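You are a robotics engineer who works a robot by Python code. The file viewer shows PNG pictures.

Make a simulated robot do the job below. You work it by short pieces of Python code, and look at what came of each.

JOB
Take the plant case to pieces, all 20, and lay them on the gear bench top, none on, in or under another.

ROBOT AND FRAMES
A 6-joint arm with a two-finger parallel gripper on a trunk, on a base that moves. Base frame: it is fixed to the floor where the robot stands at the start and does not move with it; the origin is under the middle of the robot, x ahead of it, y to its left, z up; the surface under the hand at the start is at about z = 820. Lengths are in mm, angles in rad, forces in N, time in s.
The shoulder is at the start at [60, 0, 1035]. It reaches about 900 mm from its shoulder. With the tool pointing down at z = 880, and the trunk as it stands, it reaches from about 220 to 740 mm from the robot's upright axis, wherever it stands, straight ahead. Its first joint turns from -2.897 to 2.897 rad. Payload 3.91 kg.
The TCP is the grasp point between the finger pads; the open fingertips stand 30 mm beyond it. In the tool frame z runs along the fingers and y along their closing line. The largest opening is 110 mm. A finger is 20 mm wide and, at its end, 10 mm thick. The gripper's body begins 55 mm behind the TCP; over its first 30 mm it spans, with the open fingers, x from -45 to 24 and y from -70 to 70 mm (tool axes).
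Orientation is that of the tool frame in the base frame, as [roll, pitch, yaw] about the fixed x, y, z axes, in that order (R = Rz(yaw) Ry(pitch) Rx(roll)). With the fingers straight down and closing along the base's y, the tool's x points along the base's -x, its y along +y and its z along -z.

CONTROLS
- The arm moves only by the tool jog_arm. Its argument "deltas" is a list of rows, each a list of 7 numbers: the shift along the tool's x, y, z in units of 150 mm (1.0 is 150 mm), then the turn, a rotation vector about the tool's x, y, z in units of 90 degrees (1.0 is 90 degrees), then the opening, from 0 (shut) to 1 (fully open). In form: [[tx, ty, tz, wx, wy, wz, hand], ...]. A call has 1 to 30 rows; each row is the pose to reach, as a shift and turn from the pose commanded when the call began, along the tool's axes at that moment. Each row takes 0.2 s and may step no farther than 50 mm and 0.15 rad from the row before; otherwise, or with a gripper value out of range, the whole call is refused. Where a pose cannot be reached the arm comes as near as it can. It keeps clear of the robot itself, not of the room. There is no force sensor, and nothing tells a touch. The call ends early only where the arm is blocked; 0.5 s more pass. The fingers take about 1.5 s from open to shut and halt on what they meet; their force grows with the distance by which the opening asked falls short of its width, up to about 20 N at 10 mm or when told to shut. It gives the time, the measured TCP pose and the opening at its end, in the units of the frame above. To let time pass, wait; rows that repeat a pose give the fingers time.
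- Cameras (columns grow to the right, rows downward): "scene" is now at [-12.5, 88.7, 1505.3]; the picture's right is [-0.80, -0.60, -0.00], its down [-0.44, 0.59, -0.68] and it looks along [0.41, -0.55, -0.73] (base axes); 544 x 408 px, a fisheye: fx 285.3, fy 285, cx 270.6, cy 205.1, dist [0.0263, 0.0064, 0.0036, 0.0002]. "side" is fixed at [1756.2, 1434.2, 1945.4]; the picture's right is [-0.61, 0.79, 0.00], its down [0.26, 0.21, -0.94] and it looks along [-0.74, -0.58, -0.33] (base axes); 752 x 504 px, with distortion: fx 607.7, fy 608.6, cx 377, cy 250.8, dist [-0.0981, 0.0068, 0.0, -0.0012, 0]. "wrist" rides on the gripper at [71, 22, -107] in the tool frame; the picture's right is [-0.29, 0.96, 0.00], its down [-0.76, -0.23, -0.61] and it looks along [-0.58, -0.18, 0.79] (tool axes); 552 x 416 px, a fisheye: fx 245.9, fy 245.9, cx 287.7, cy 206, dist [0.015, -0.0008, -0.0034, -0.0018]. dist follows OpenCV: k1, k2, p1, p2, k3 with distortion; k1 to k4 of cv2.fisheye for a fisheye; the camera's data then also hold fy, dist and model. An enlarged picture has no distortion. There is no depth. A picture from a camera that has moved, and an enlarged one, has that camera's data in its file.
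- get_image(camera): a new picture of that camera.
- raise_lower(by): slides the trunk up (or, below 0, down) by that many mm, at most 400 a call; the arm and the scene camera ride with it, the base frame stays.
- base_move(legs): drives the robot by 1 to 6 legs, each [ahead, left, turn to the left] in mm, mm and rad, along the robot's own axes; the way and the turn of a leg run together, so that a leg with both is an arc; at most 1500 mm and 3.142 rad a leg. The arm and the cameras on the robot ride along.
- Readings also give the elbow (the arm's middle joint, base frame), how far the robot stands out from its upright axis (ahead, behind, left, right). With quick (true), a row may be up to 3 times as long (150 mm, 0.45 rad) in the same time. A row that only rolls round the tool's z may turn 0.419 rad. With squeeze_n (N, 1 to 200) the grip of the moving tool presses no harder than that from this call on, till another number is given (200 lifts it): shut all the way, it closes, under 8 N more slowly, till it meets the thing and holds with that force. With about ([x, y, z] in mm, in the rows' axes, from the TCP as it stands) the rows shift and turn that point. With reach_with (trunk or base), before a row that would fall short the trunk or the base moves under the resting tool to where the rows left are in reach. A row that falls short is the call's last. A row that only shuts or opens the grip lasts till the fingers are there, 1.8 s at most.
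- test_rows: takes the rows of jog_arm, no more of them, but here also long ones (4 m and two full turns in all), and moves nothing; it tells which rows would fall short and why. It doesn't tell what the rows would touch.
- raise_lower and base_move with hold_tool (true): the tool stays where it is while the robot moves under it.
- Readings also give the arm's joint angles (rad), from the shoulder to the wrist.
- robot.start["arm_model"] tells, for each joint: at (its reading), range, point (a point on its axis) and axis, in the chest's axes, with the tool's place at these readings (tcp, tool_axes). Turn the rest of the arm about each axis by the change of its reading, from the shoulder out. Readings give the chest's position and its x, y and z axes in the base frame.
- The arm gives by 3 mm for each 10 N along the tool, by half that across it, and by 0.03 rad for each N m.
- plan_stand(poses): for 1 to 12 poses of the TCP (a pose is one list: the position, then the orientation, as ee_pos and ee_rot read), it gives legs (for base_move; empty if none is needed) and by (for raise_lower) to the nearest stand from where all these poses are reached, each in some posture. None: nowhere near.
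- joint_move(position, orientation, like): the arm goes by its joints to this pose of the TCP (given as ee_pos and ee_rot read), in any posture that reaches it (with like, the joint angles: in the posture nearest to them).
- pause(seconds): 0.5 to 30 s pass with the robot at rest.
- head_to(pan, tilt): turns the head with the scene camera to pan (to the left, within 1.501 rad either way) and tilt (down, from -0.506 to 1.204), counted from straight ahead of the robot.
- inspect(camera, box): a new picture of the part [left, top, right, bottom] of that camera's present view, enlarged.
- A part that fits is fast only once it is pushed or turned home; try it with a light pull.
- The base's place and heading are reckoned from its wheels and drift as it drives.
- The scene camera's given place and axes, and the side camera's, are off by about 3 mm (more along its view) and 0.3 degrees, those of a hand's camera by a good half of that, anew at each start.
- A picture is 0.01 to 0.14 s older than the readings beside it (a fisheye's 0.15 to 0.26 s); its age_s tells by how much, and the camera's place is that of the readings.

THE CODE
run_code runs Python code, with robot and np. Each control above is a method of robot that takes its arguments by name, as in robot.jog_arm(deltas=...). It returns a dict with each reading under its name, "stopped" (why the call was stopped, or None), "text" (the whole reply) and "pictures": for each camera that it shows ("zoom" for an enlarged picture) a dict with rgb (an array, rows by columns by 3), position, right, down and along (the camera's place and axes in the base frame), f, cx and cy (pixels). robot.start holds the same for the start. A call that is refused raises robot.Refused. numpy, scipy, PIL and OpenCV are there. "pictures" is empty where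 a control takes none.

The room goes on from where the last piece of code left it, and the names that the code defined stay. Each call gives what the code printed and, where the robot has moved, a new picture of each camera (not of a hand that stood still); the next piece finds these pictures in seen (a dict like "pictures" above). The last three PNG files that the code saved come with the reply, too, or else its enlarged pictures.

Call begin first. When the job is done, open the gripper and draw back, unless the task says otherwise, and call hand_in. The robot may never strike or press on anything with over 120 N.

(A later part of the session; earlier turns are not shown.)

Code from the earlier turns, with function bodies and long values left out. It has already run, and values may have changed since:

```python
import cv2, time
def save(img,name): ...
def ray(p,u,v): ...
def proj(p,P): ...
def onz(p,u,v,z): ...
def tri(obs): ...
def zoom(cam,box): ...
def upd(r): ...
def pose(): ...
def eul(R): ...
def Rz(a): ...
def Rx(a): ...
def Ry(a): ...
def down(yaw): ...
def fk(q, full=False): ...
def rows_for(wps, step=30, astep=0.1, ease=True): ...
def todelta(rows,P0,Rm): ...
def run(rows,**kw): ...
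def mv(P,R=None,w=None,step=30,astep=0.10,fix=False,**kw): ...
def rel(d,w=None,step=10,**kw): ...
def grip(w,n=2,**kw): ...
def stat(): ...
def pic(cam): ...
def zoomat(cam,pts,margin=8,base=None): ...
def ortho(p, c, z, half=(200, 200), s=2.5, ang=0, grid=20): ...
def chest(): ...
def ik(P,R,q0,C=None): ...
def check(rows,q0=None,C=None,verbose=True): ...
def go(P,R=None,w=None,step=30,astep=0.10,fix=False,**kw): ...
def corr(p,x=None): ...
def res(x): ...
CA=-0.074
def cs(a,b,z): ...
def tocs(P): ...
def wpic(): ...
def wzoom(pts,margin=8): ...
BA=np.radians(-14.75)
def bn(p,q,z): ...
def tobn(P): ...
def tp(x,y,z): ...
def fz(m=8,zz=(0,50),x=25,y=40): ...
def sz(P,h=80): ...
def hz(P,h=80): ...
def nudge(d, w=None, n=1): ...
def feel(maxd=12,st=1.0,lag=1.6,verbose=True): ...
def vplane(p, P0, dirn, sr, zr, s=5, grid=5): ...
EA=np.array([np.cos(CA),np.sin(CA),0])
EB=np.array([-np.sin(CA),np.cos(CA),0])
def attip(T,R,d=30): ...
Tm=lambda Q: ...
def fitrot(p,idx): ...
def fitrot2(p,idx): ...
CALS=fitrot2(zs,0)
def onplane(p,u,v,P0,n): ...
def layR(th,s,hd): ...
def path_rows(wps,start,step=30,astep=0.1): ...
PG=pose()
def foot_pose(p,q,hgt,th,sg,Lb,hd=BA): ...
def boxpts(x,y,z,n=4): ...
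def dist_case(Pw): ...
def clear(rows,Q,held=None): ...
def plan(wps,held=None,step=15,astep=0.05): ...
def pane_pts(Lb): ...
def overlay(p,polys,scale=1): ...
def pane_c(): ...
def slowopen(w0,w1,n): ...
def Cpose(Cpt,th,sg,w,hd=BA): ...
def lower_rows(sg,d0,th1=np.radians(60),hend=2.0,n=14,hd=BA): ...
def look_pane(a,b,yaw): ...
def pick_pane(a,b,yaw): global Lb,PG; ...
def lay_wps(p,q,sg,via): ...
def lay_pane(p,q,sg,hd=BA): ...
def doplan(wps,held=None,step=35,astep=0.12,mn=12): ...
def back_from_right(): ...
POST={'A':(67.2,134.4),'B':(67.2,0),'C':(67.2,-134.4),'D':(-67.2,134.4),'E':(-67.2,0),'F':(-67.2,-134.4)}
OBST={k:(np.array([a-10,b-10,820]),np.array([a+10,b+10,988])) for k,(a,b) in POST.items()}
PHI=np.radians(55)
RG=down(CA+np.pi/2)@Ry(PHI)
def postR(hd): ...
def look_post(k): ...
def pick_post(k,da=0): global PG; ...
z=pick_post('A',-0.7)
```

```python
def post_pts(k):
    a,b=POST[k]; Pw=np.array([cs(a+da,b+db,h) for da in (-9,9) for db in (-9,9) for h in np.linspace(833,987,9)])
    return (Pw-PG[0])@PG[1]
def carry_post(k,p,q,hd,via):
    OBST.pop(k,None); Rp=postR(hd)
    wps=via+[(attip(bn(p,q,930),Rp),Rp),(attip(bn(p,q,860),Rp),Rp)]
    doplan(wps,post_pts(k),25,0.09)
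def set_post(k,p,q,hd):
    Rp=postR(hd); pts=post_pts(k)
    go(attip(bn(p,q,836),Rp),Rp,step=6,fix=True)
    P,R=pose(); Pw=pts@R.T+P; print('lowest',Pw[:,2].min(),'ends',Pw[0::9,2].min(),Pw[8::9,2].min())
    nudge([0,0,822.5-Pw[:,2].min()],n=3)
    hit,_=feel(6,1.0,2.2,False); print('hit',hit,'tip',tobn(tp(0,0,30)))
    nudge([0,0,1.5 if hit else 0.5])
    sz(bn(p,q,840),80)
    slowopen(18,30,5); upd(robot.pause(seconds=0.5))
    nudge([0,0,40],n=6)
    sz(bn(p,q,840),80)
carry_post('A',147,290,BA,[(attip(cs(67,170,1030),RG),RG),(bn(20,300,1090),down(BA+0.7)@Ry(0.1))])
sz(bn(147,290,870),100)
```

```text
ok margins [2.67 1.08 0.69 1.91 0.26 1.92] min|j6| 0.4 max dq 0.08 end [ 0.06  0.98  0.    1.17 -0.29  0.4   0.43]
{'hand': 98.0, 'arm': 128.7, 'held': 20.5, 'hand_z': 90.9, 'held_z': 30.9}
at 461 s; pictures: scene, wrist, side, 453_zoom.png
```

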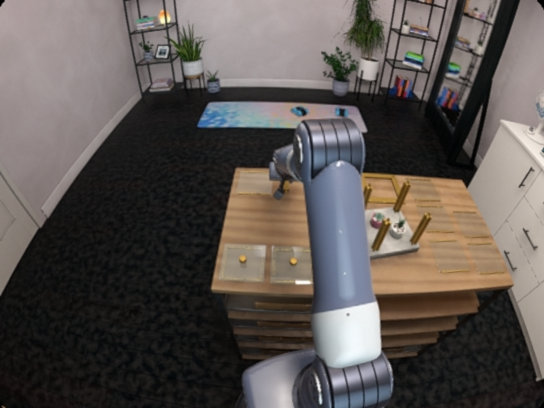

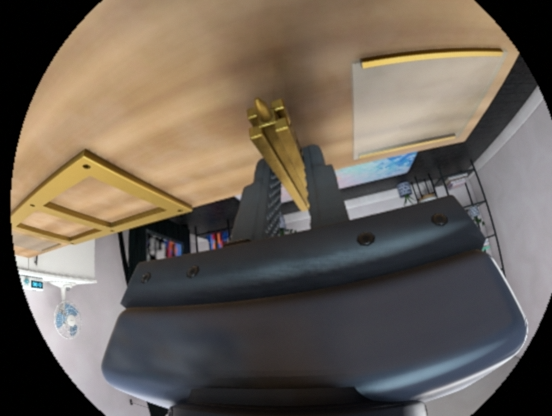

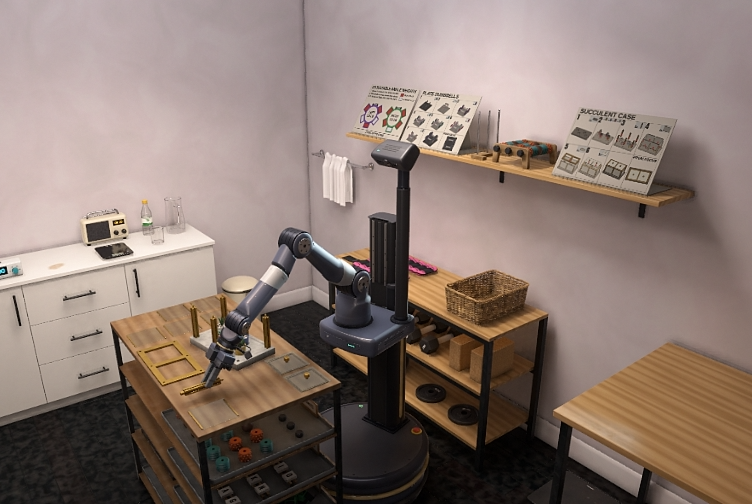

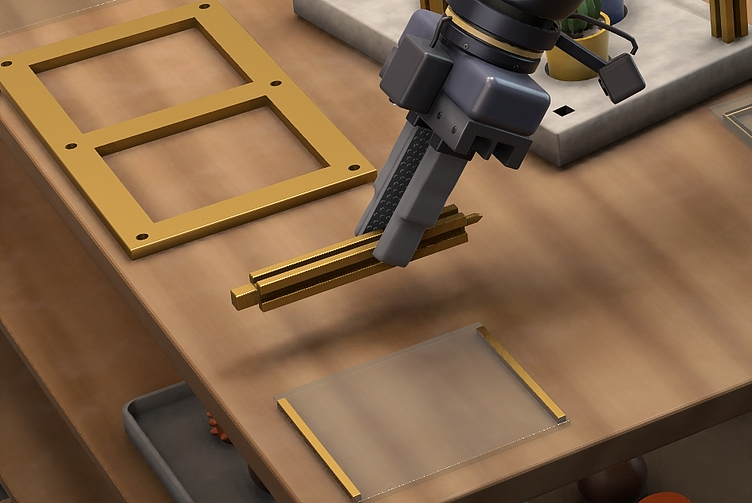

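```python
set_post('A',147,290,BA)
```

```text
lowest 827.4856031258927 ends 827.4856031258927 827.915869122416
hit True tip [145.36 291.29 828.93]
at 472 s; pictures: scene, wrist, side, 465_zoom.png, 469_zoom.png
```

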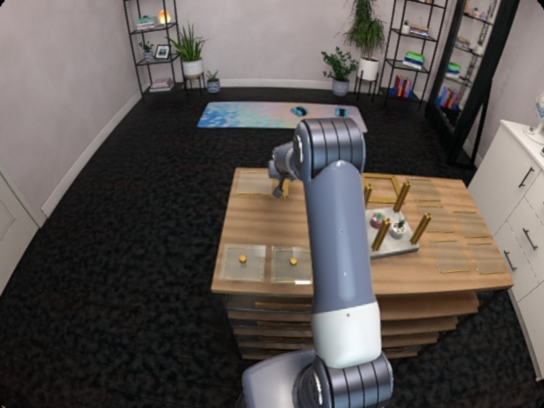

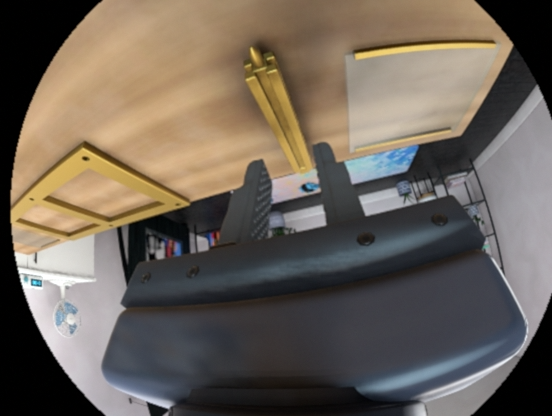

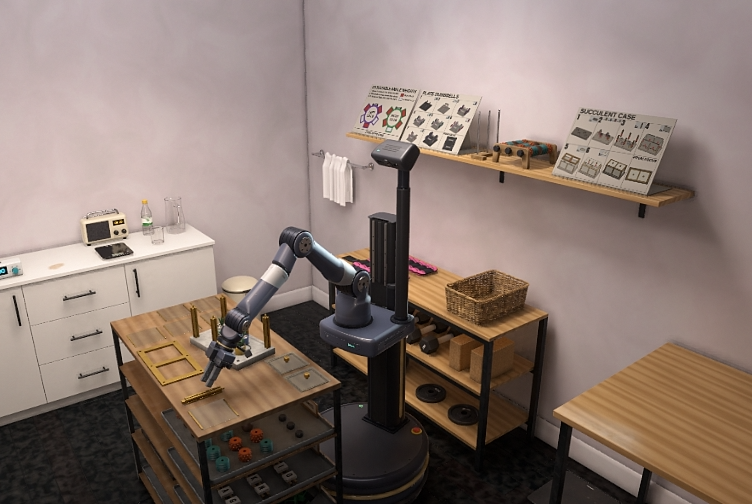

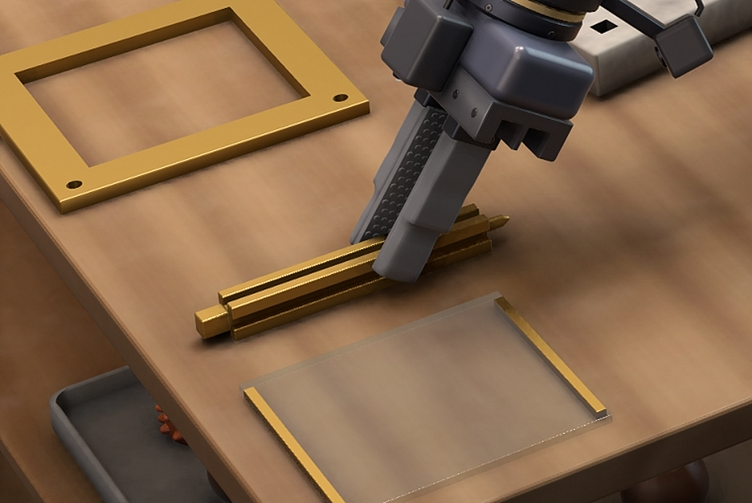

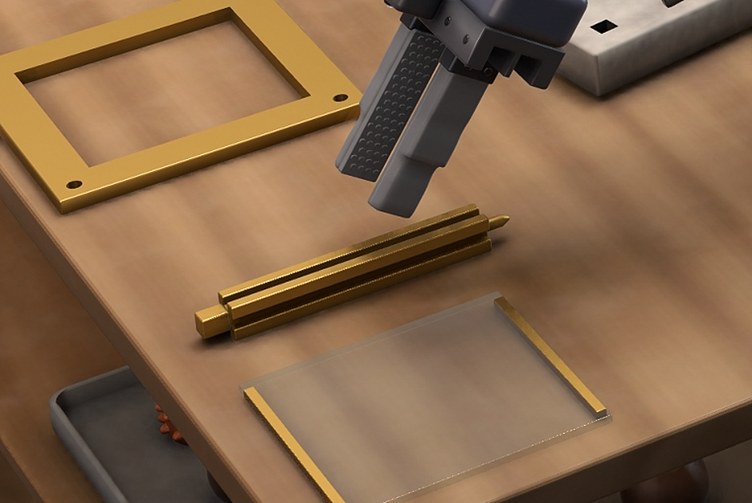

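```python
def back_from_far():
    P,R=pose(); t=tobn(P)
    doplan([(bn(t[0]-30,t[1],980),R),(bn(0,280,1070),down(BA+0.7)@Ry(0.1))],None,35,0.12)
    grip(44,2)
back_from_far(); look_post('D')
```

```text
ok margins [2.79 1.09 0.87 2.57 0.41 2.5 ] min|j6| 0.41 max dq 0.08 end [ 0.06  0.73  0.    0.91 -0.05  1.59 -0.5 ]
{'hand': 120.0, 'arm': 138.2, 'held': 1000000000.0, 'hand_z': 110.4, 'held_z': 1000000000.0}
ok margins [2.56 1.33 0.84 1.93 0.41 2.18] min|j6| 1.29 max dq 0.04 end [-0.27  0.66  0.    1.81 -0.93  1.29 -0.65]
{'hand': 75.9, 'arm': 168.3, 'held': 1000000000.0, 'hand_z': 113.1, 'held_z': 1000000000.0}
at 482 s; pictures: scene, wrist, side, look.png
```

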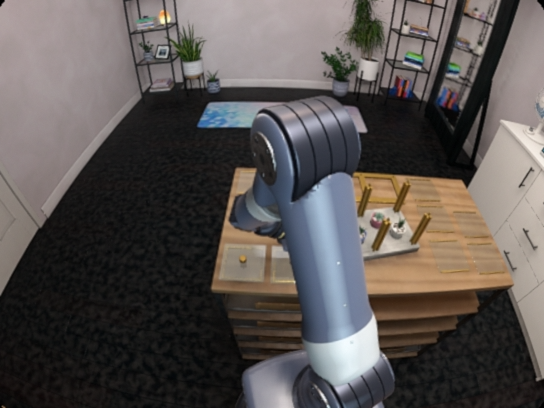

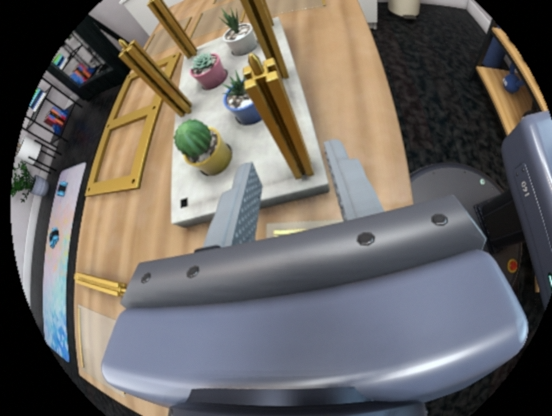

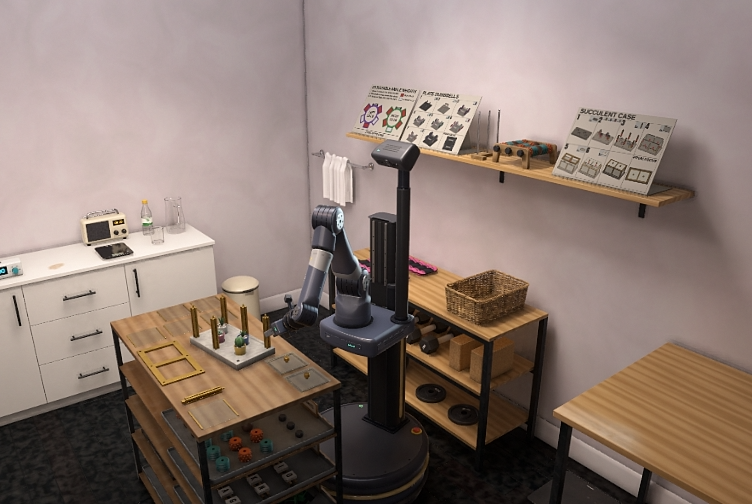

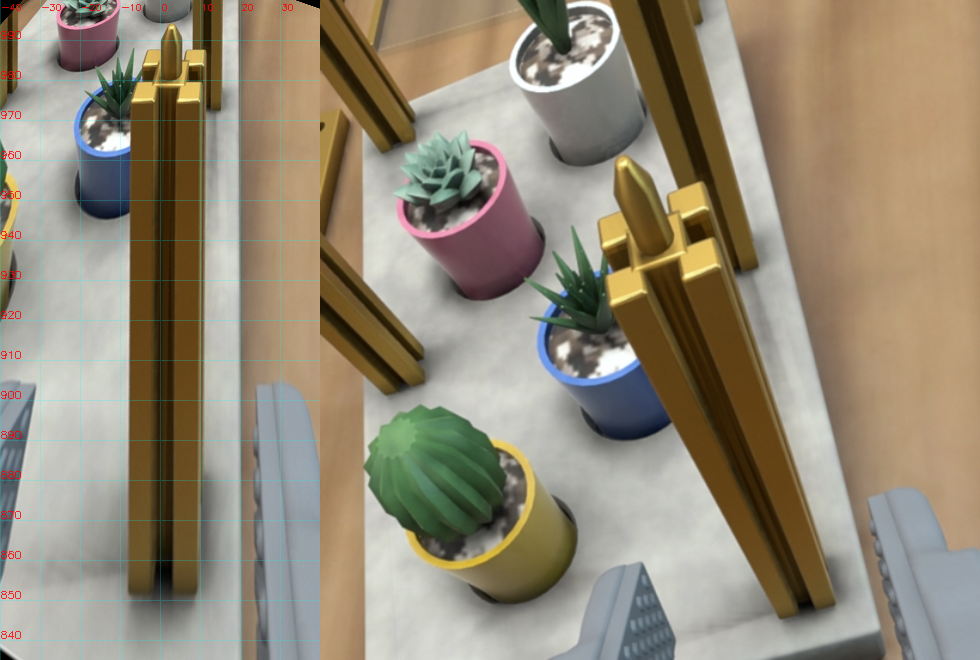

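```python
pick_post('D',-0.7)
carry_post('D',147,243,BA,[(attip(cs(-60,170,1040),RG),RG),(bn(0,290,1090),down(BA+0.7)@Ry(0.1))])
sz(bn(147,243,870),100)
```

```text
w 17.6 [-68.03 134.42 922.52]
[-67.97 133.34 929.17]
[-69.5  133.82 962.39]
ok margins [2.58 1.09 0.81 1.9  0.34 2.08] min|j6| 0.37 max dq 0.06 end [ 0.14  0.97  0.    1.2  -0.18  0.37  0.26]
{'hand': 78.3, 'arm': 106.2, 'held': 20.8, 'hand_z': 90.9, 'held_z': 30.7}
at 501 s; pictures: scene, wrist, side, 486_zoom.png, 491_zoom.png
```

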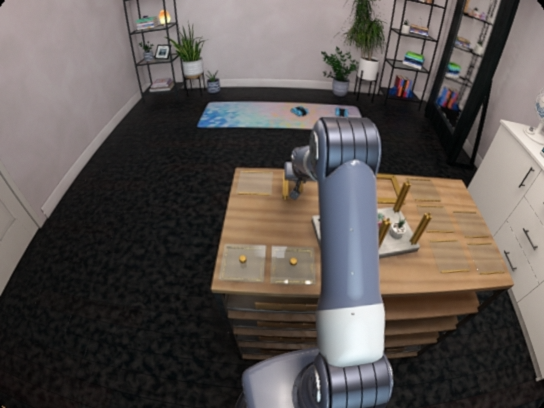

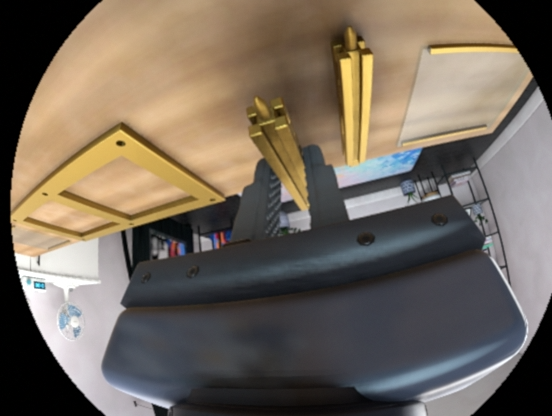

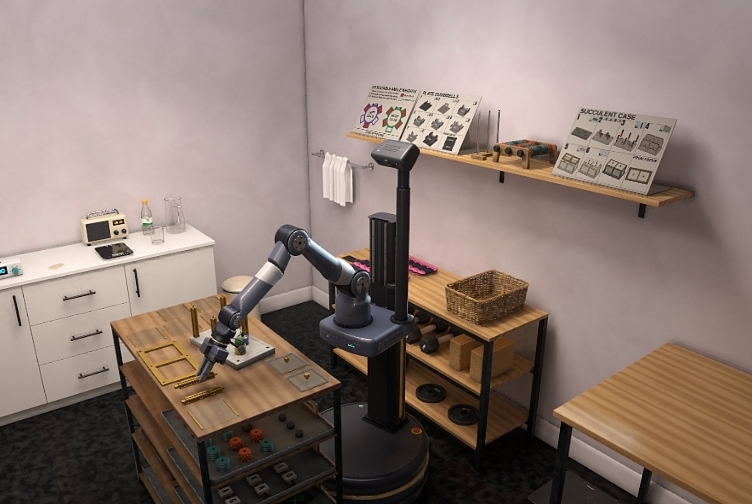

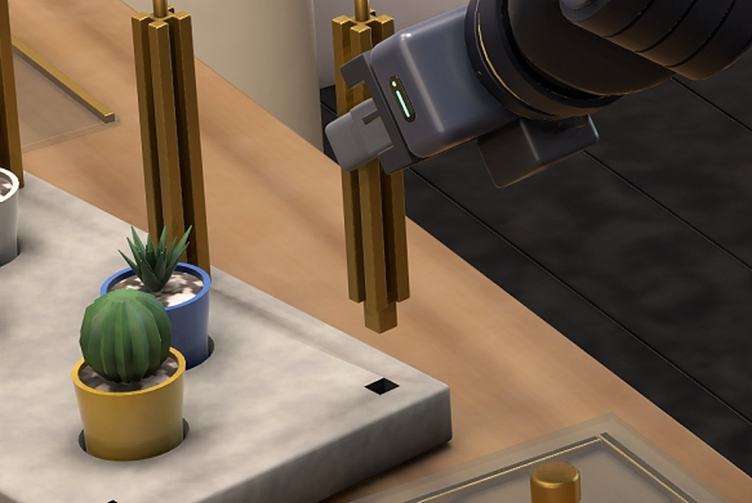

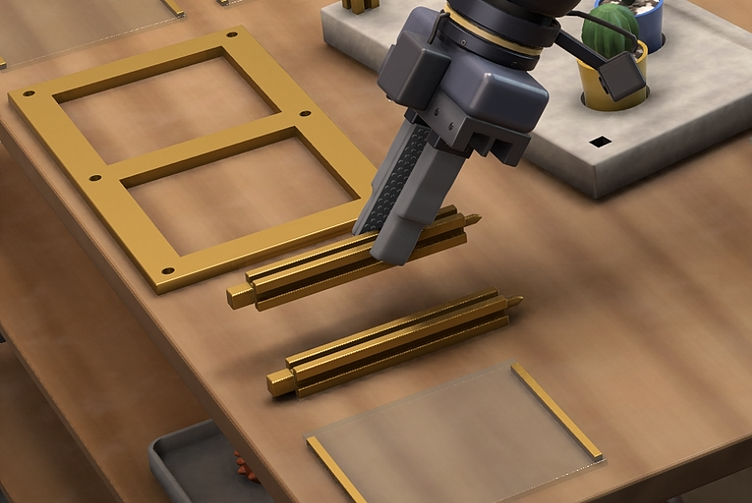

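```python
set_post('D',147,243,BA)
ZG=936
def look_post(k):
    a,b=POST[k]
    doplan([(attip(cs(a,b+45,1020),RG),RG),(attip(cs(a,b+28,ZG+12),RG),RG)],None,30,0.11)
    robot.pause(seconds=0.5)
    z=wzoom([cs(a+da,b+db,h) for da in (-30,30) for db in (-10,10) for h in (846,985)],4)
    save(np.hstack([vplane(z,cs(a,b+9,0),-EA,(-40,40),(835,1000),4,10),cv2.resize(z['rgb'],(660,660))]),'look.png')
def pick_post(k,da=0):
    global PG
    a,b=POST[k]
    go(attip(cs(a+da,b-0.5,ZG+10),RG),RG,step=8)
    go(attip(cs(a+da,b-0.5,ZG),RG),RG,step=5,fix=True)
    w=grip(0,3,squeeze_n=20); PG=pose(); print('w',w,tocs(tp(0,0,30)))
    if not 15<w<20: raise RuntimeError('grip?')
    z0=PG[0][2]
    nudge([0,0,8],n=4); print(tocs(tp(0,0,30)))
    if pose()[0][2]-z0<4: raise RuntimeError('sticks')
    nudge([0,0,32],n=10); print(tocs(tp(0,0,30)))
    sz(cs(a,b,915),75)
back_from_far(); grip(38,2); look_post('B')
```

```text
lowest 825.2812922359462 ends 826.5470447636802 825.2812922359462
hit True tip [146.63 242.   829.68]
ok margins [2.72 1.11 0.87 2.69 0.41 2.51] min|j6| 0.38 max dq 0.07 end [ 0.05  0.73  0.    0.9  -0.05  1.6  -0.5 ]
{'hand': 95.3, 'arm': 122.5, 'held': 1000000000.0, 'hand_z': 112.3, 'held_z': 1000000000.0}
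ok margins [2.78 1.25 0.85 1.8  0.36 1.83] min|j6| 1.22 max dq 0.04 end [ 0.08  0.81  0.    1.39 -1.06  1.22 -1.03]
{'hand': 35.5, 'arm': 136.5, 'held': 1000000000.0, 'hand_z': 139.1, 'held_z': 1000000000.0}
at 522 s; pictures: scene, wrist, side, look.png
```

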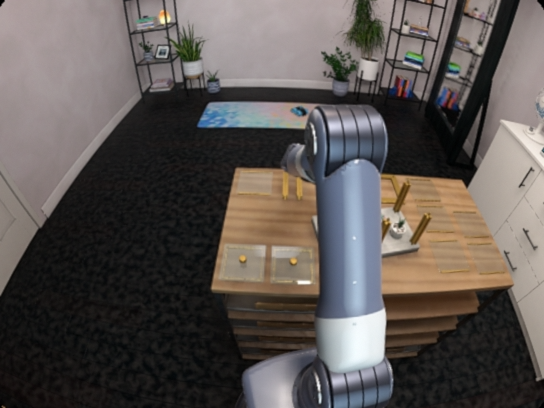

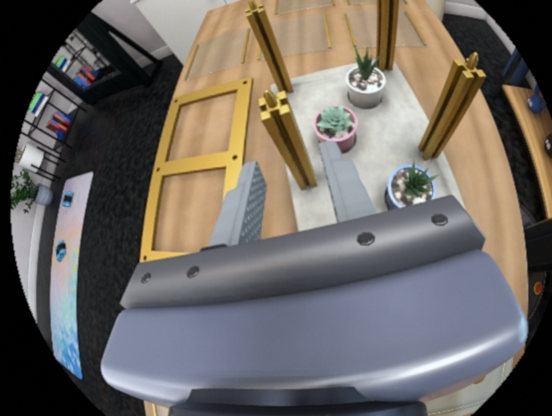

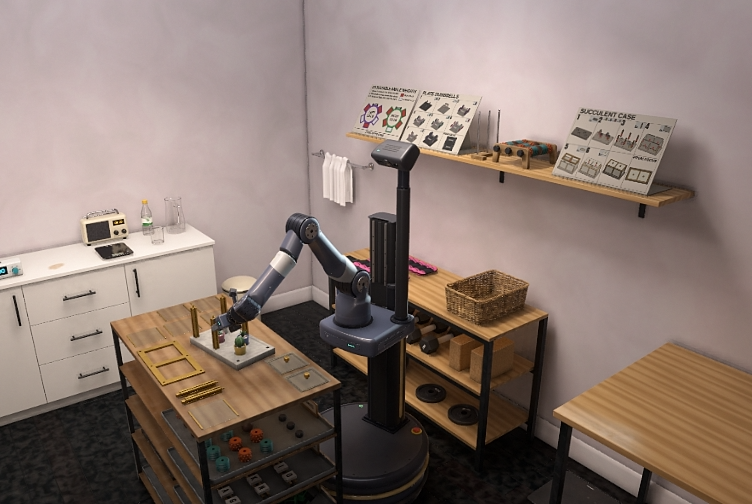

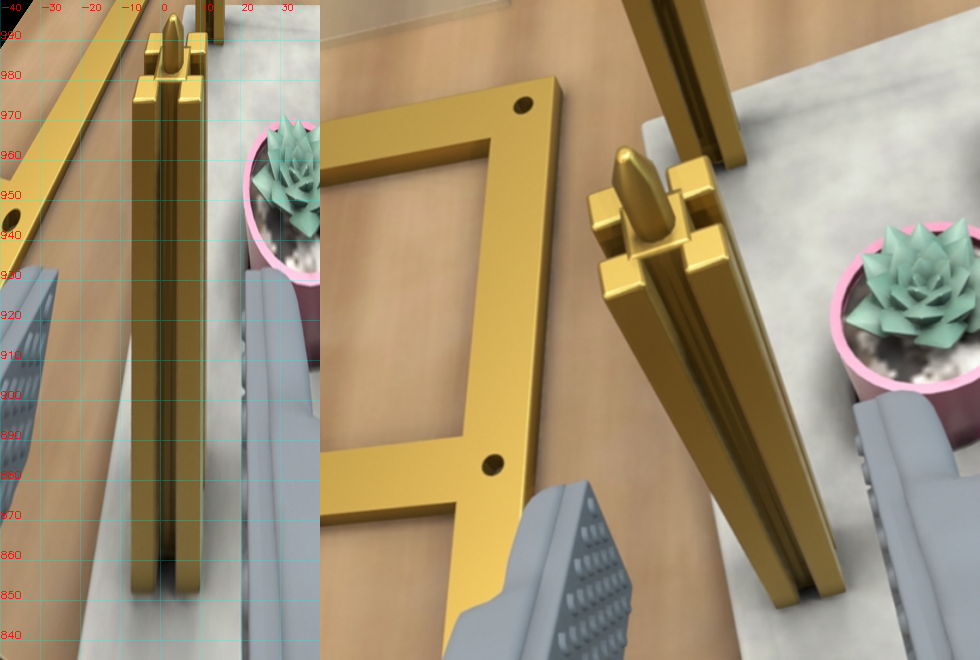

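```python
pick_post('B',-0.7)
carry_post('B',133,196,BA,[(attip(cs(67,5,1060),RG),RG),(attip(cs(67,150,1060),RG),RG),(bn(10,280,1100),down(BA+0.7)@Ry(0.1))])
sz(bn(147,196,870),100)
```

```text
w 17.6 [ 69.05   1.94 937.42]
[ 67.42  -0.84 946.07]
[ 66.81   1.38 977.82]
ok margins [2.63 1.13 0.74 1.8  0.25 1.71] min|j6| 0.32 max dq 0.06 end [ 0.23  0.93  0.    1.28 -0.05  0.32  0.07]
{'hand': 48.2, 'arm': 82.9, 'held': 9.6, 'hand_z': 90.9, 'held_z': 29.0}
Traceback (most recent call last):
  File "code58", line 3, in <module>
    carry_post('B',133,196,BA,[(attip(cs(67,5,1060),RG),RG),(attip(cs(67,150,1060),RG),RG),(bn(10,280,1100),down(BA+0.7)@Ry(0.1))])
    ~~~~~~~~~~^^^^^^^^^^^^^^^^^^^^^^^^^^^^^^^^^^^^^^^^^^^^^^^^^^^^^^^^^^^^^^^^^^^^^^^^^^^^^^^^^^^^^^^^^^^^^^^^^^^^^^^^^^^^^^^^^^^^^
  File "code53", line 8, in carry_post
    doplan(wps,post_pts(k),25,0.09)
    ~~~~~~^^^^^^^^^^^^^^^^^^^^^^^^^
  File "code41", line 4, in doplan
    if not(good and min(m.values())>mn): raise RuntimeError('plan refused')
                                         ^^^^^^^^^^^^^^^^^^^^^^^^^^^^^^^^^^
RuntimeError: plan refused
at 530 s; pictures: scene, wrist, side, 525_zoom.png
```

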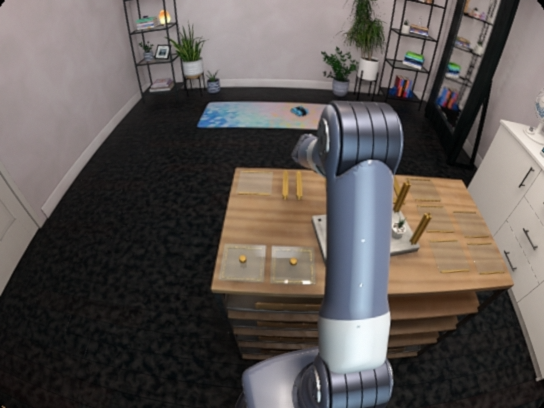

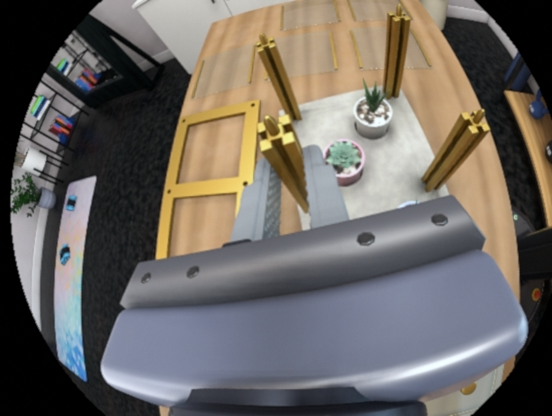

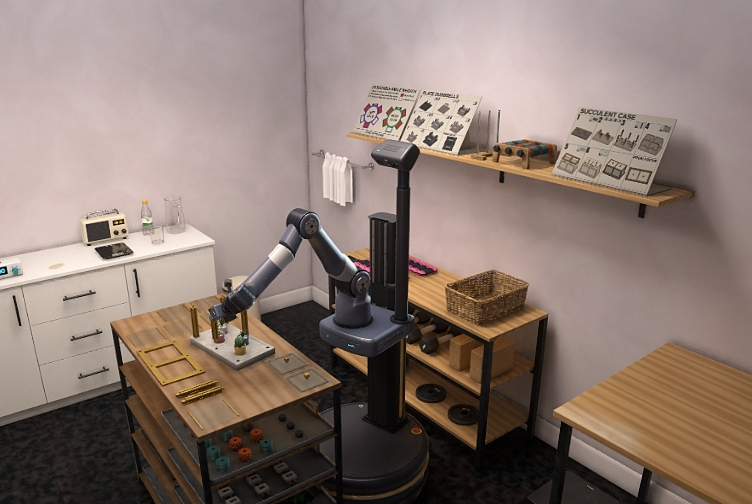

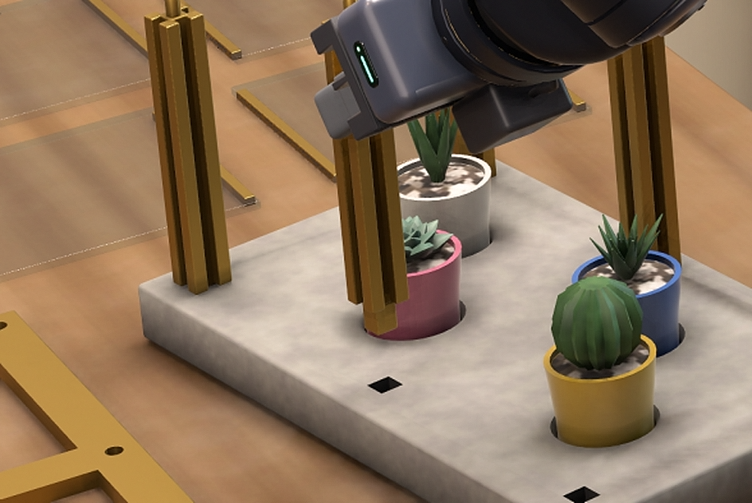

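```python
nudge([0,0,85],n=6)
carry_post('B',133,196,BA,[(attip(cs(67,150,1060),RG),RG),(bn(10,280,1100),down(BA+0.7)@Ry(0.1))])
sz(bn(147,196,870),100)
```

```text
ok margins [2.63 1.13 0.74 1.86 0.25 1.7 ] min|j6| 0.32 max dq 0.06 end [ 0.23  0.93  0.    1.28 -0.05  0.32  0.07]
{'hand': 48.2, 'arm': 82.9, 'held': 32.7, 'hand_z': 90.9, 'held_z': 29.0}
at 543 s; pictures: scene, wrist, side, 532_zoom.png
```

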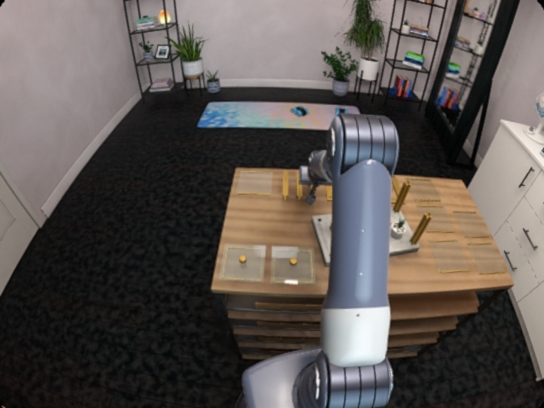

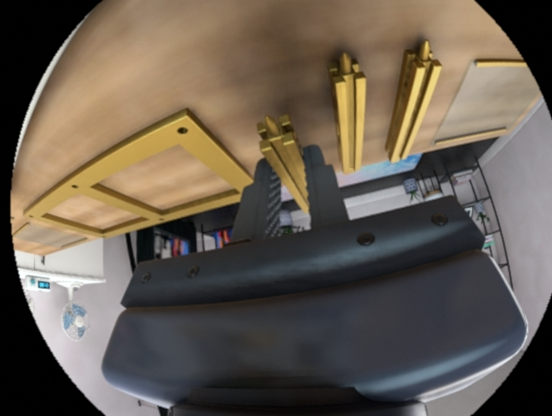

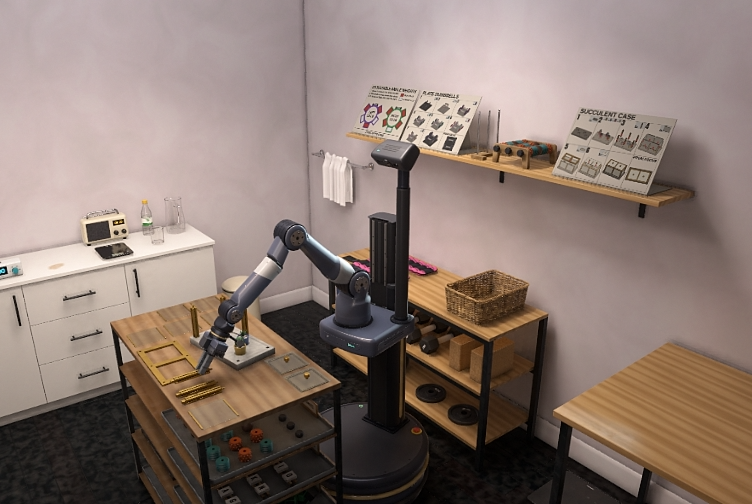

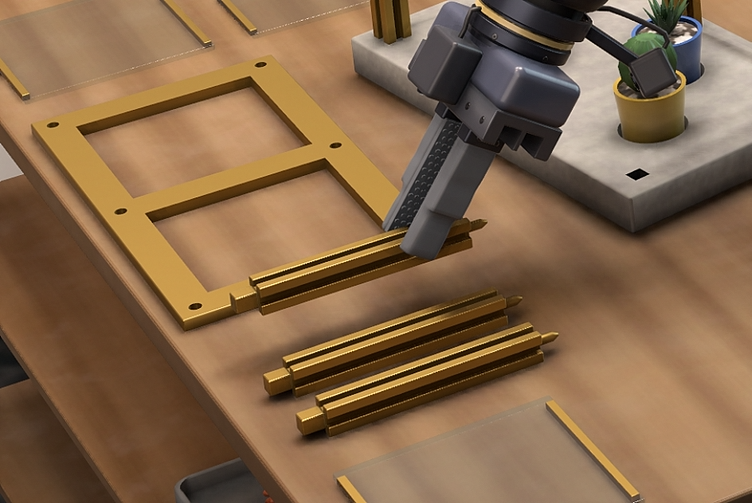

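```python
set_post('B',133,196,BA)
back_from_far(); grip(38,2)
doplan([(attip(cs(-67,170,1030),RG),RG)])
look_post('E')
```

```text
lowest 825.2318667895908 ends 825.725808719887 825.2318667895908
hit True tip [132.58 195.44 830.2 ]
ok margins [2.64 1.15 0.87 2.78 0.41 2.51] min|j6| 0.34 max dq 0.06 end [ 0.05  0.73  0.    0.9  -0.05  1.6  -0.5 ]
{'hand': 50.3, 'arm': 103.0, 'held': 1000000000.0, 'hand_z': 112.8, 'held_z': 1000000000.0}
ok margins [2.58 1.33 0.88 1.99 0.4  2.11] min|j6| 1.49 max dq 0.04 end [-0.29  0.43  0.    1.73 -0.88  1.49 -0.89]
{'hand': 191.3, 'arm': 291.0, 'held': 1000000000.0, 'hand_z': 221.1, 'held_z': 1000000000.0}
ok margins [2.58 1.5  0.78 1.71 0.53 2.  ] min|j6| 1.11 max dq 0.04 end [ 0.09  0.56  0.    1.88 -1.16  1.11 -0.81]
{'hand': 35.5, 'arm': 136.6, 'held': 1000000000.0, 'hand_z': 139.1, 'held_z': 1000000000.0}
at 567 s; pictures: scene, wrist, side, look.png
```

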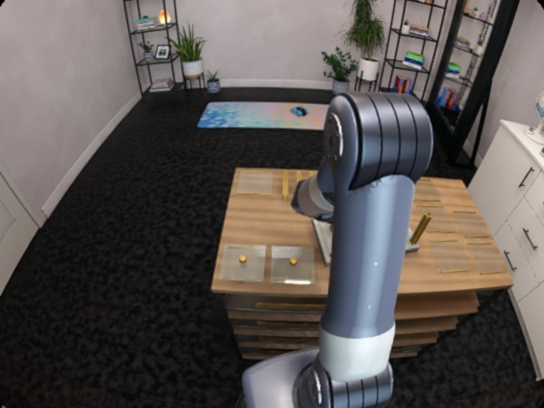

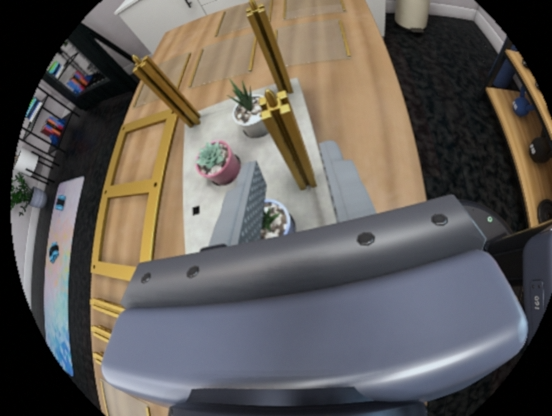

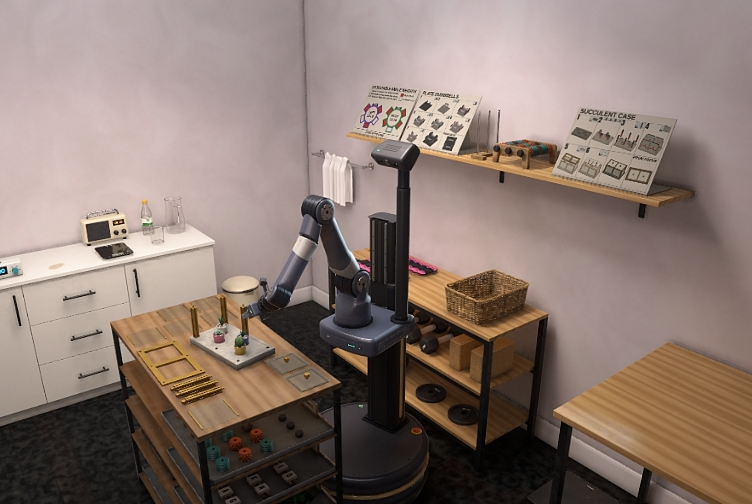

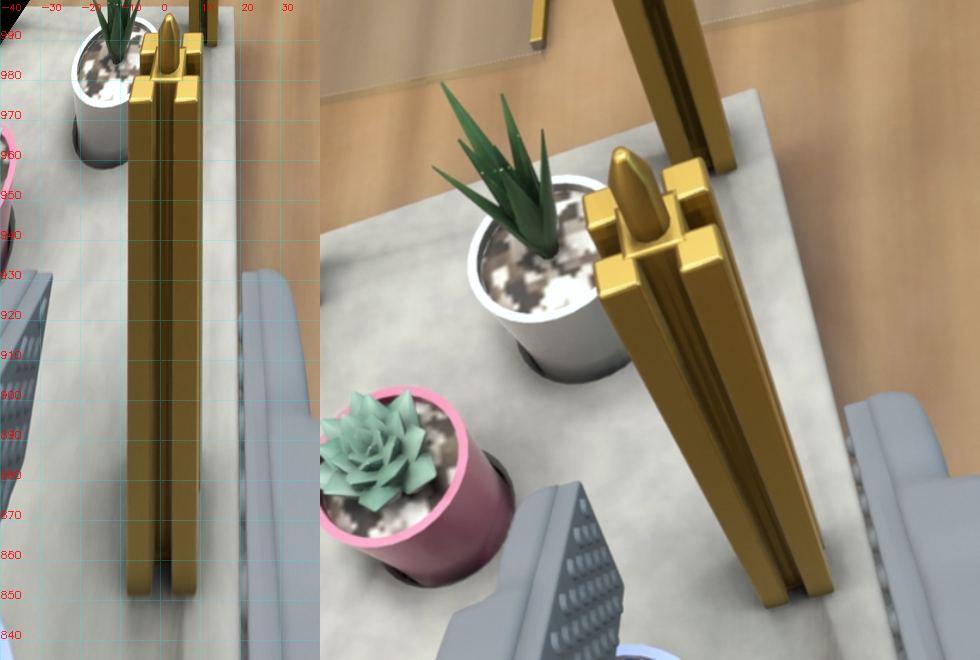

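```python
pick_post('E',-0.4)
nudge([0,0,85],n=6)
HD2=BA-np.pi/2
carry_post('E',38,340,HD2,[(attip(cs(-40,170,1060),RG),RG),(bn(-20,300,1090),down(BA+0.5)),(bn(0,320,1060),down(BA-0.8)@Ry(-0.2))])
sz(bn(38,320,870),100)
```

```text
w 17.4 [-66.91  -0.67 936.47]
[-66.89   0.73 943.57]
[-67.11   0.38 975.5 ]
ok margins [2.6  0.85 0.62 1.81 0.35 0.85] min|j6| 1.21 max dq 0.06 end [-0.22  1.21  0.    0.7  -0.53  1.55  2.15]
{'hand': 146.5, 'arm': 231.8, 'held': 31.6, 'hand_z': 90.9, 'held_z': 31.6}
at 592 s; pictures: scene, wrist, side, 568_zoom.png, 575_zoom.png
```

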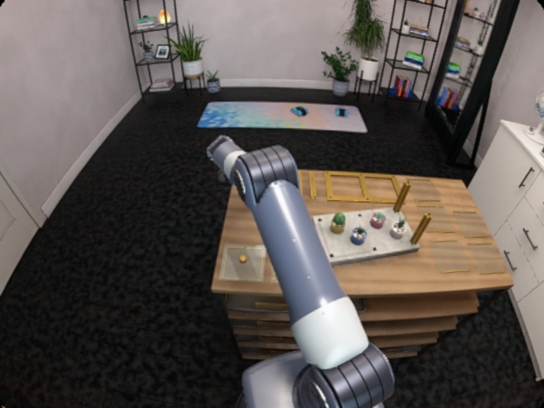

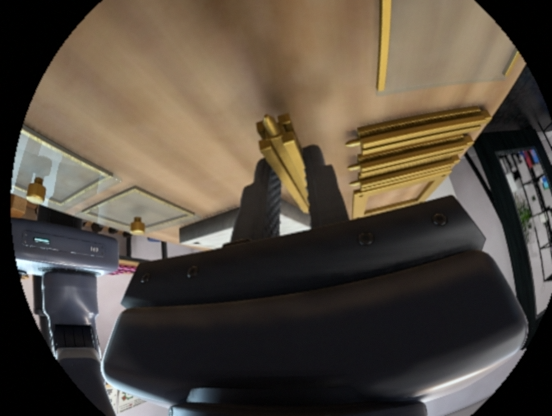

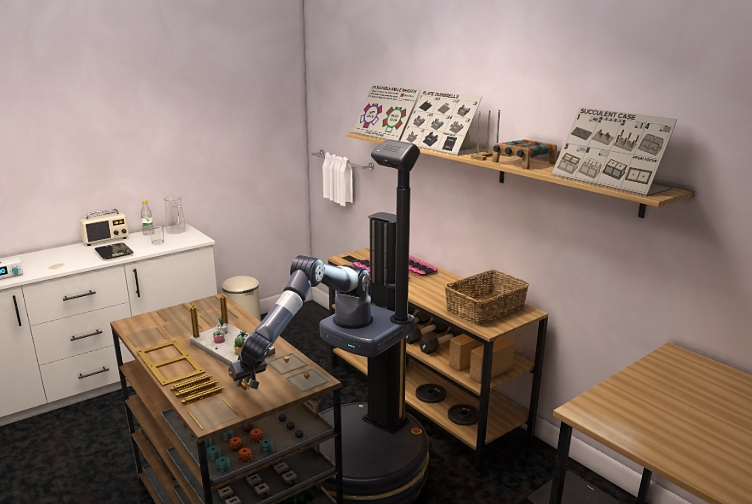

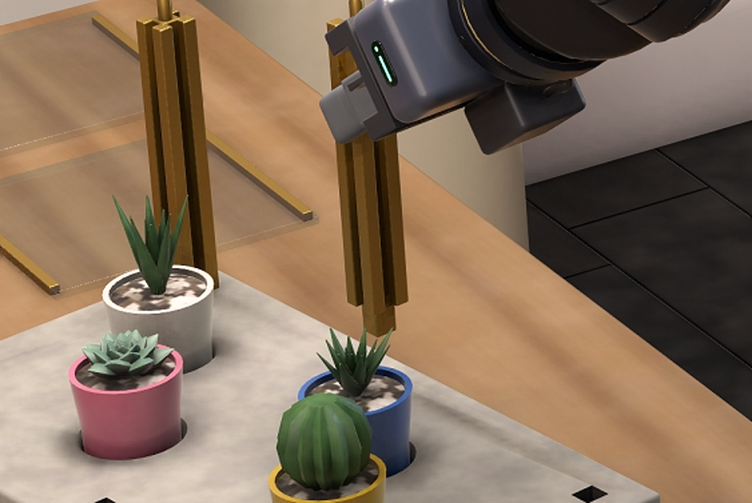

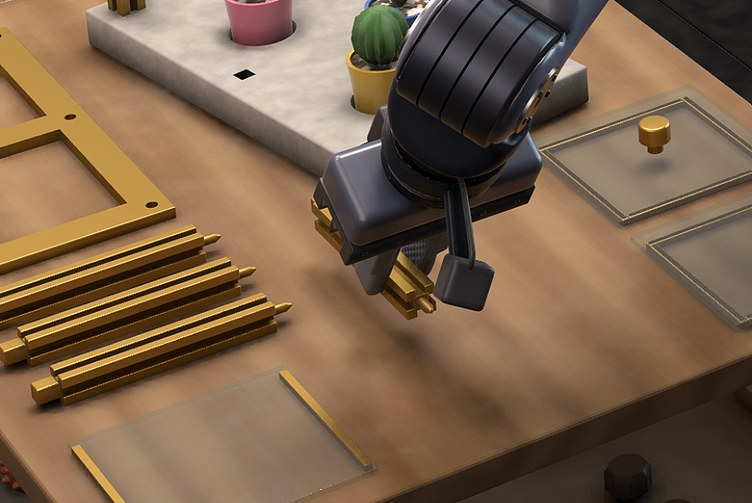

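```python
set_post('E',38,340,HD2)
def back_from_mid():
    P,R=pose(); t=tobn(P)
    doplan([(bn(t[0],t[1],960),R),(bn(-20,300,1070),down(BA-0.5)),(bn(-30,260,1070),down(BA+0.8)@Ry(0.2))],None,35,0.13)
    grip(38,2)
back_from_mid()
doplan([(attip(cs(67,100,1020),RG),RG)])
look_post('C')
```

```text
lowest 827.8243191112845 ends 827.8243191112845 828.4051864121741
hit True tip [ 37.81 340.03 830.8 ]
ok margins [2.64 0.87 0.62 2.33 0.33 0.87] min|j6| 1.38 max dq 0.06 end [ 0.06  0.68  0.    0.99 -0.11  1.63 -0.6 ]
{'hand': 195.9, 'arm': 274.3, 'held': 1000000000.0, 'hand_z': 113.1, 'held_z': 1000000000.0}
ok margins [2.81 1.34 0.96 1.9  0.36 1.88] min|j6| 1.41 max dq 0.04 end [-0.06  0.71  0.    1.32 -0.97  1.41 -1.12]
{'hand': 134.1, 'arm': 236.7, 'held': 1000000000.0, 'hand_z': 211.1, 'held_z': 1000000000.0}
ok margins [2.51 1.2  1.24 1.71 0.6  1.68] min|j6| 1.04 max dq 0.03 end [ 0.35  0.86  0.    1.3  -1.15  1.04 -1.18]
{'hand': 34.1, 'arm': 104.2, 'held': 1000000000.0, 'hand_z': 139.1, 'held_z': 1000000000.0}
at 615 s; pictures: scene, wrist, side, look.png
```

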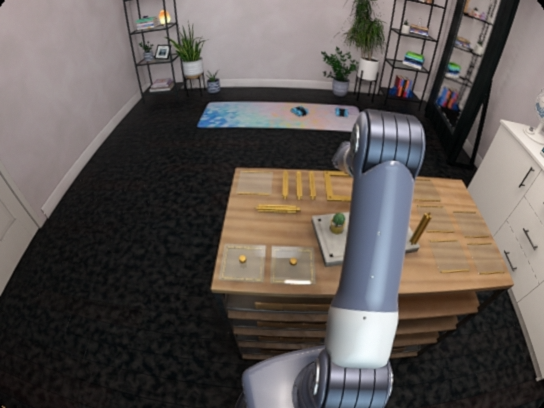

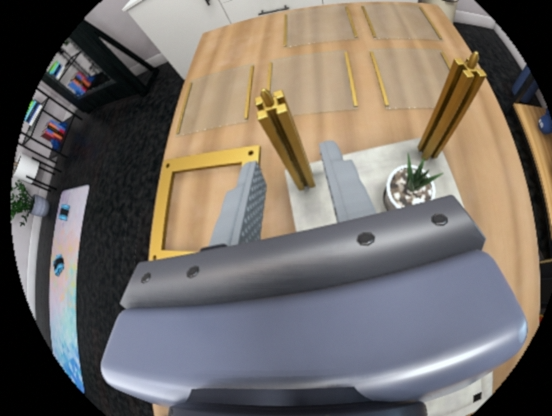

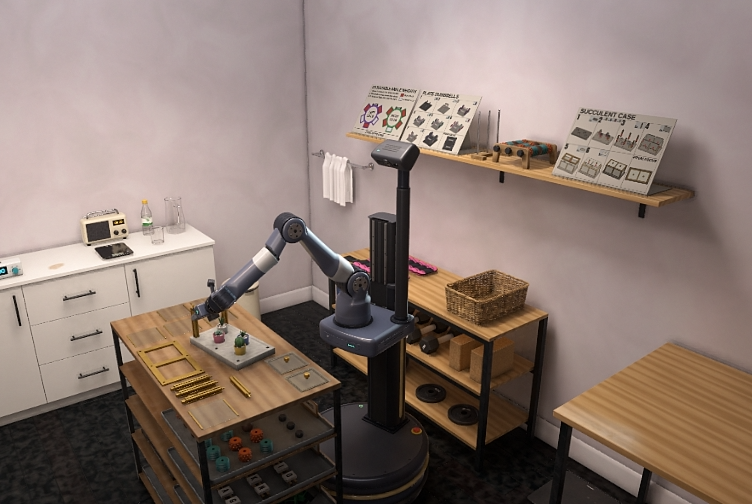

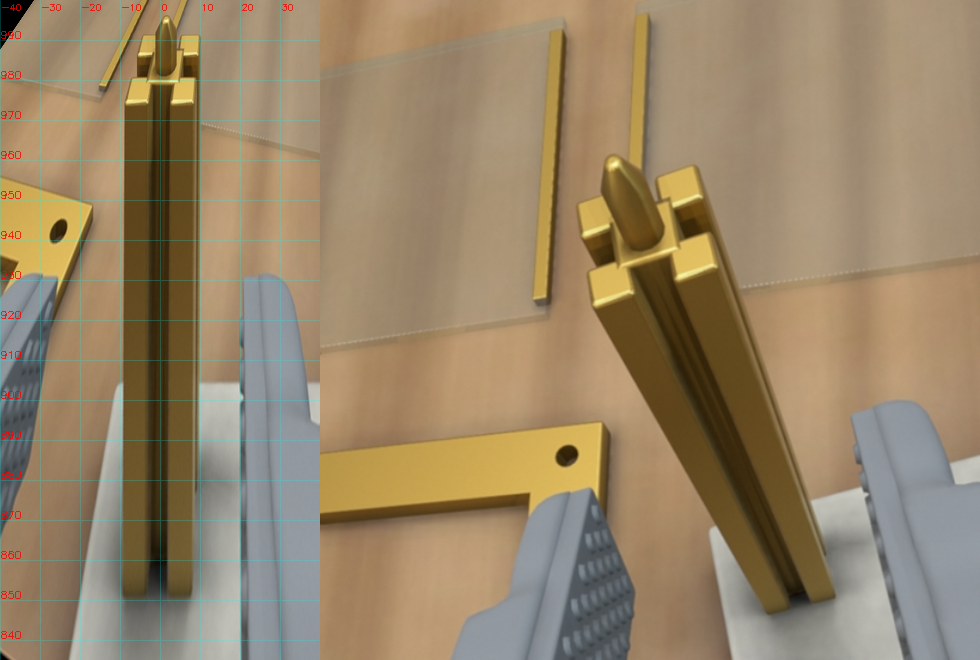

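```python
pick_post('C',0.6)
nudge([0,0,85],n=6)
carry_post('C',-12,340,HD2,[(attip(cs(40,170,1060),RG),RG),(bn(-20,300,1090),down(BA+0.5)),(bn(-20,320,1060),down(BA-0.8)@Ry(-0.2))])
sz(bn(-12,320,870),100)
```

```text
w 17.3 [  68.93 -134.82  935.87]
[  68.87 -133.47  943.19]
[  68.47 -134.81  977.49]
ok margins [2.47 0.98 0.89 1.82 0.32 0.75] min|j6| 1.13 max dq 0.06 end [-0.26  1.08  0.    0.96 -0.53  1.45  2.25]
{'hand': 145.8, 'arm': 214.8, 'held': 31.1, 'hand_z': 90.9, 'held_z': 31.0}
at 643 s; pictures: scene, wrist, side, 608_zoom.png, 615_zoom.png
```

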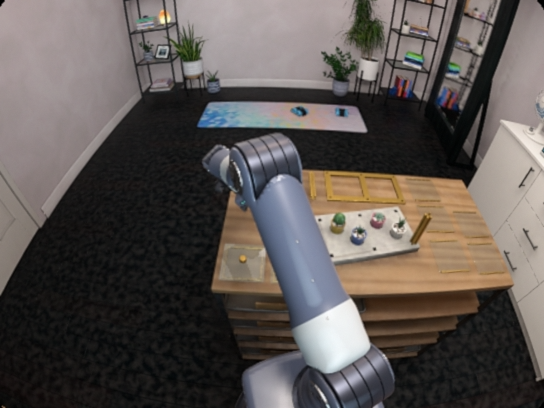

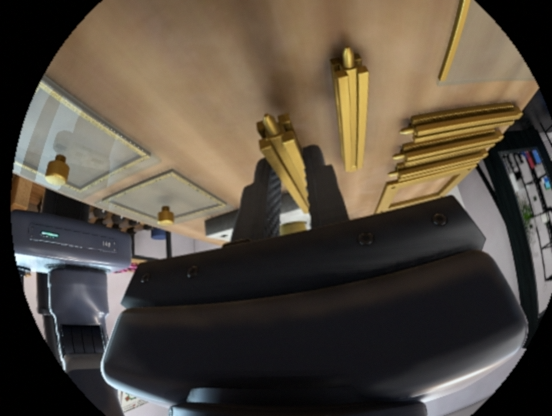

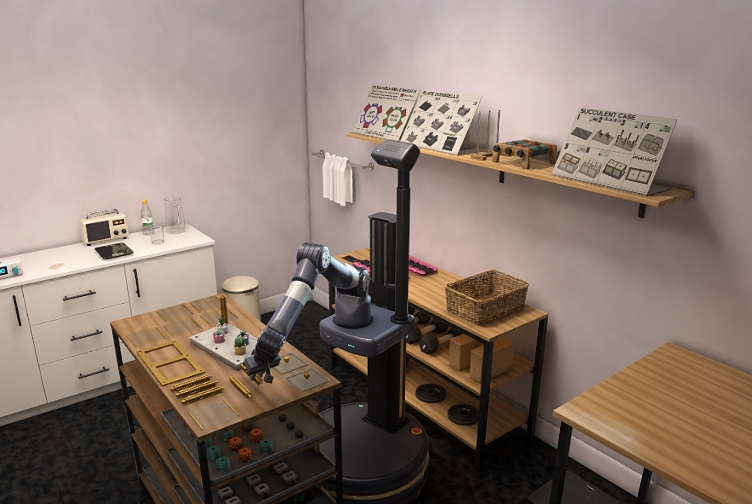

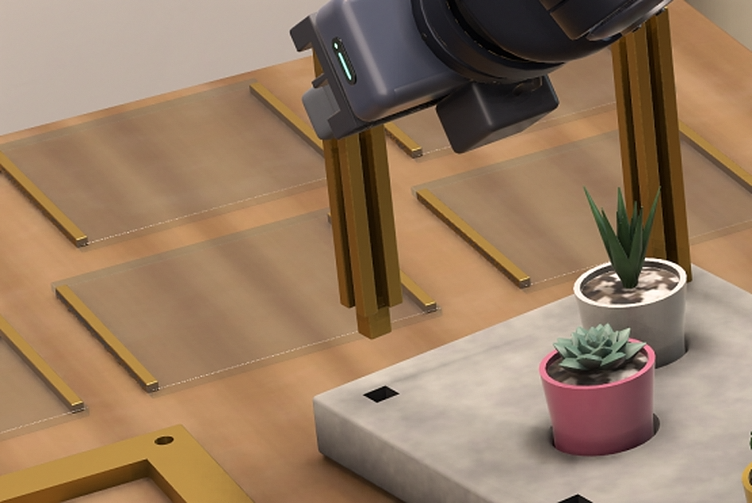

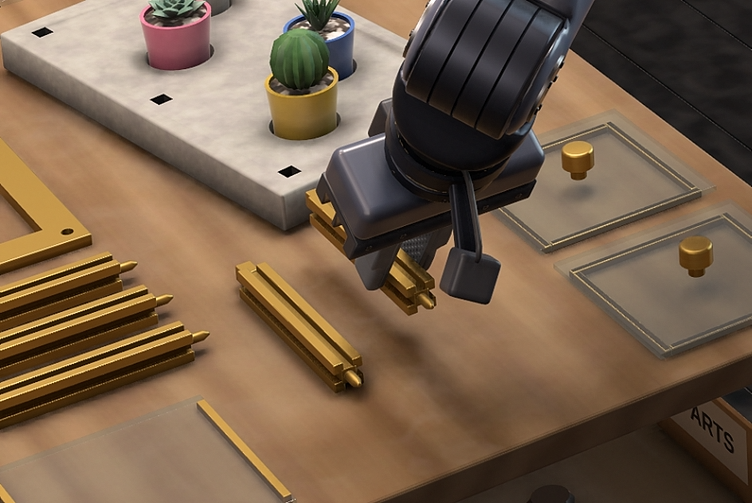

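```python
set_post('C',-12,340,HD2)
back_from_mid()
ZG=942
doplan([(attip(cs(-67,80,1025),RG),RG)])
look_post('F')
```

```text
lowest 826.5003412000577 ends 827.4565965866575 826.5003412000577
hit True tip [-11.42 340.68 830.86]
ok margins [2.6  0.99 0.89 2.34 0.38 0.76] min|j6| 1.34 max dq 0.06 end [ 0.06  0.68  0.    1.   -0.11  1.63 -0.6 ]
{'hand': 195.1, 'arm': 287.2, 'held': 1000000000.0, 'hand_z': 113.1, 'held_z': 1000000000.0}
ok margins [2.81 1.38 0.85 1.86 0.38 2.03] min|j6| 1.31 max dq 0.04 end [-0.05  0.4   0.    1.81 -1.    1.31 -0.98]
{'hand': 127.2, 'arm': 229.1, 'held': 1000000000.0, 'hand_z': 216.1, 'held_z': 1000000000.0}
ok margins [2.42 1.46 0.83 1.52 0.7  1.84] min|j6| 0.9 max dq 0.04 end [ 0.44  0.6   0.    1.78 -1.34  0.9  -0.96]
{'hand': 40.1, 'arm': 110.2, 'held': 1000000000.0, 'hand_z': 145.1, 'held_z': 1000000000.0}
at 667 s; pictures: scene, wrist, side, look.png
```

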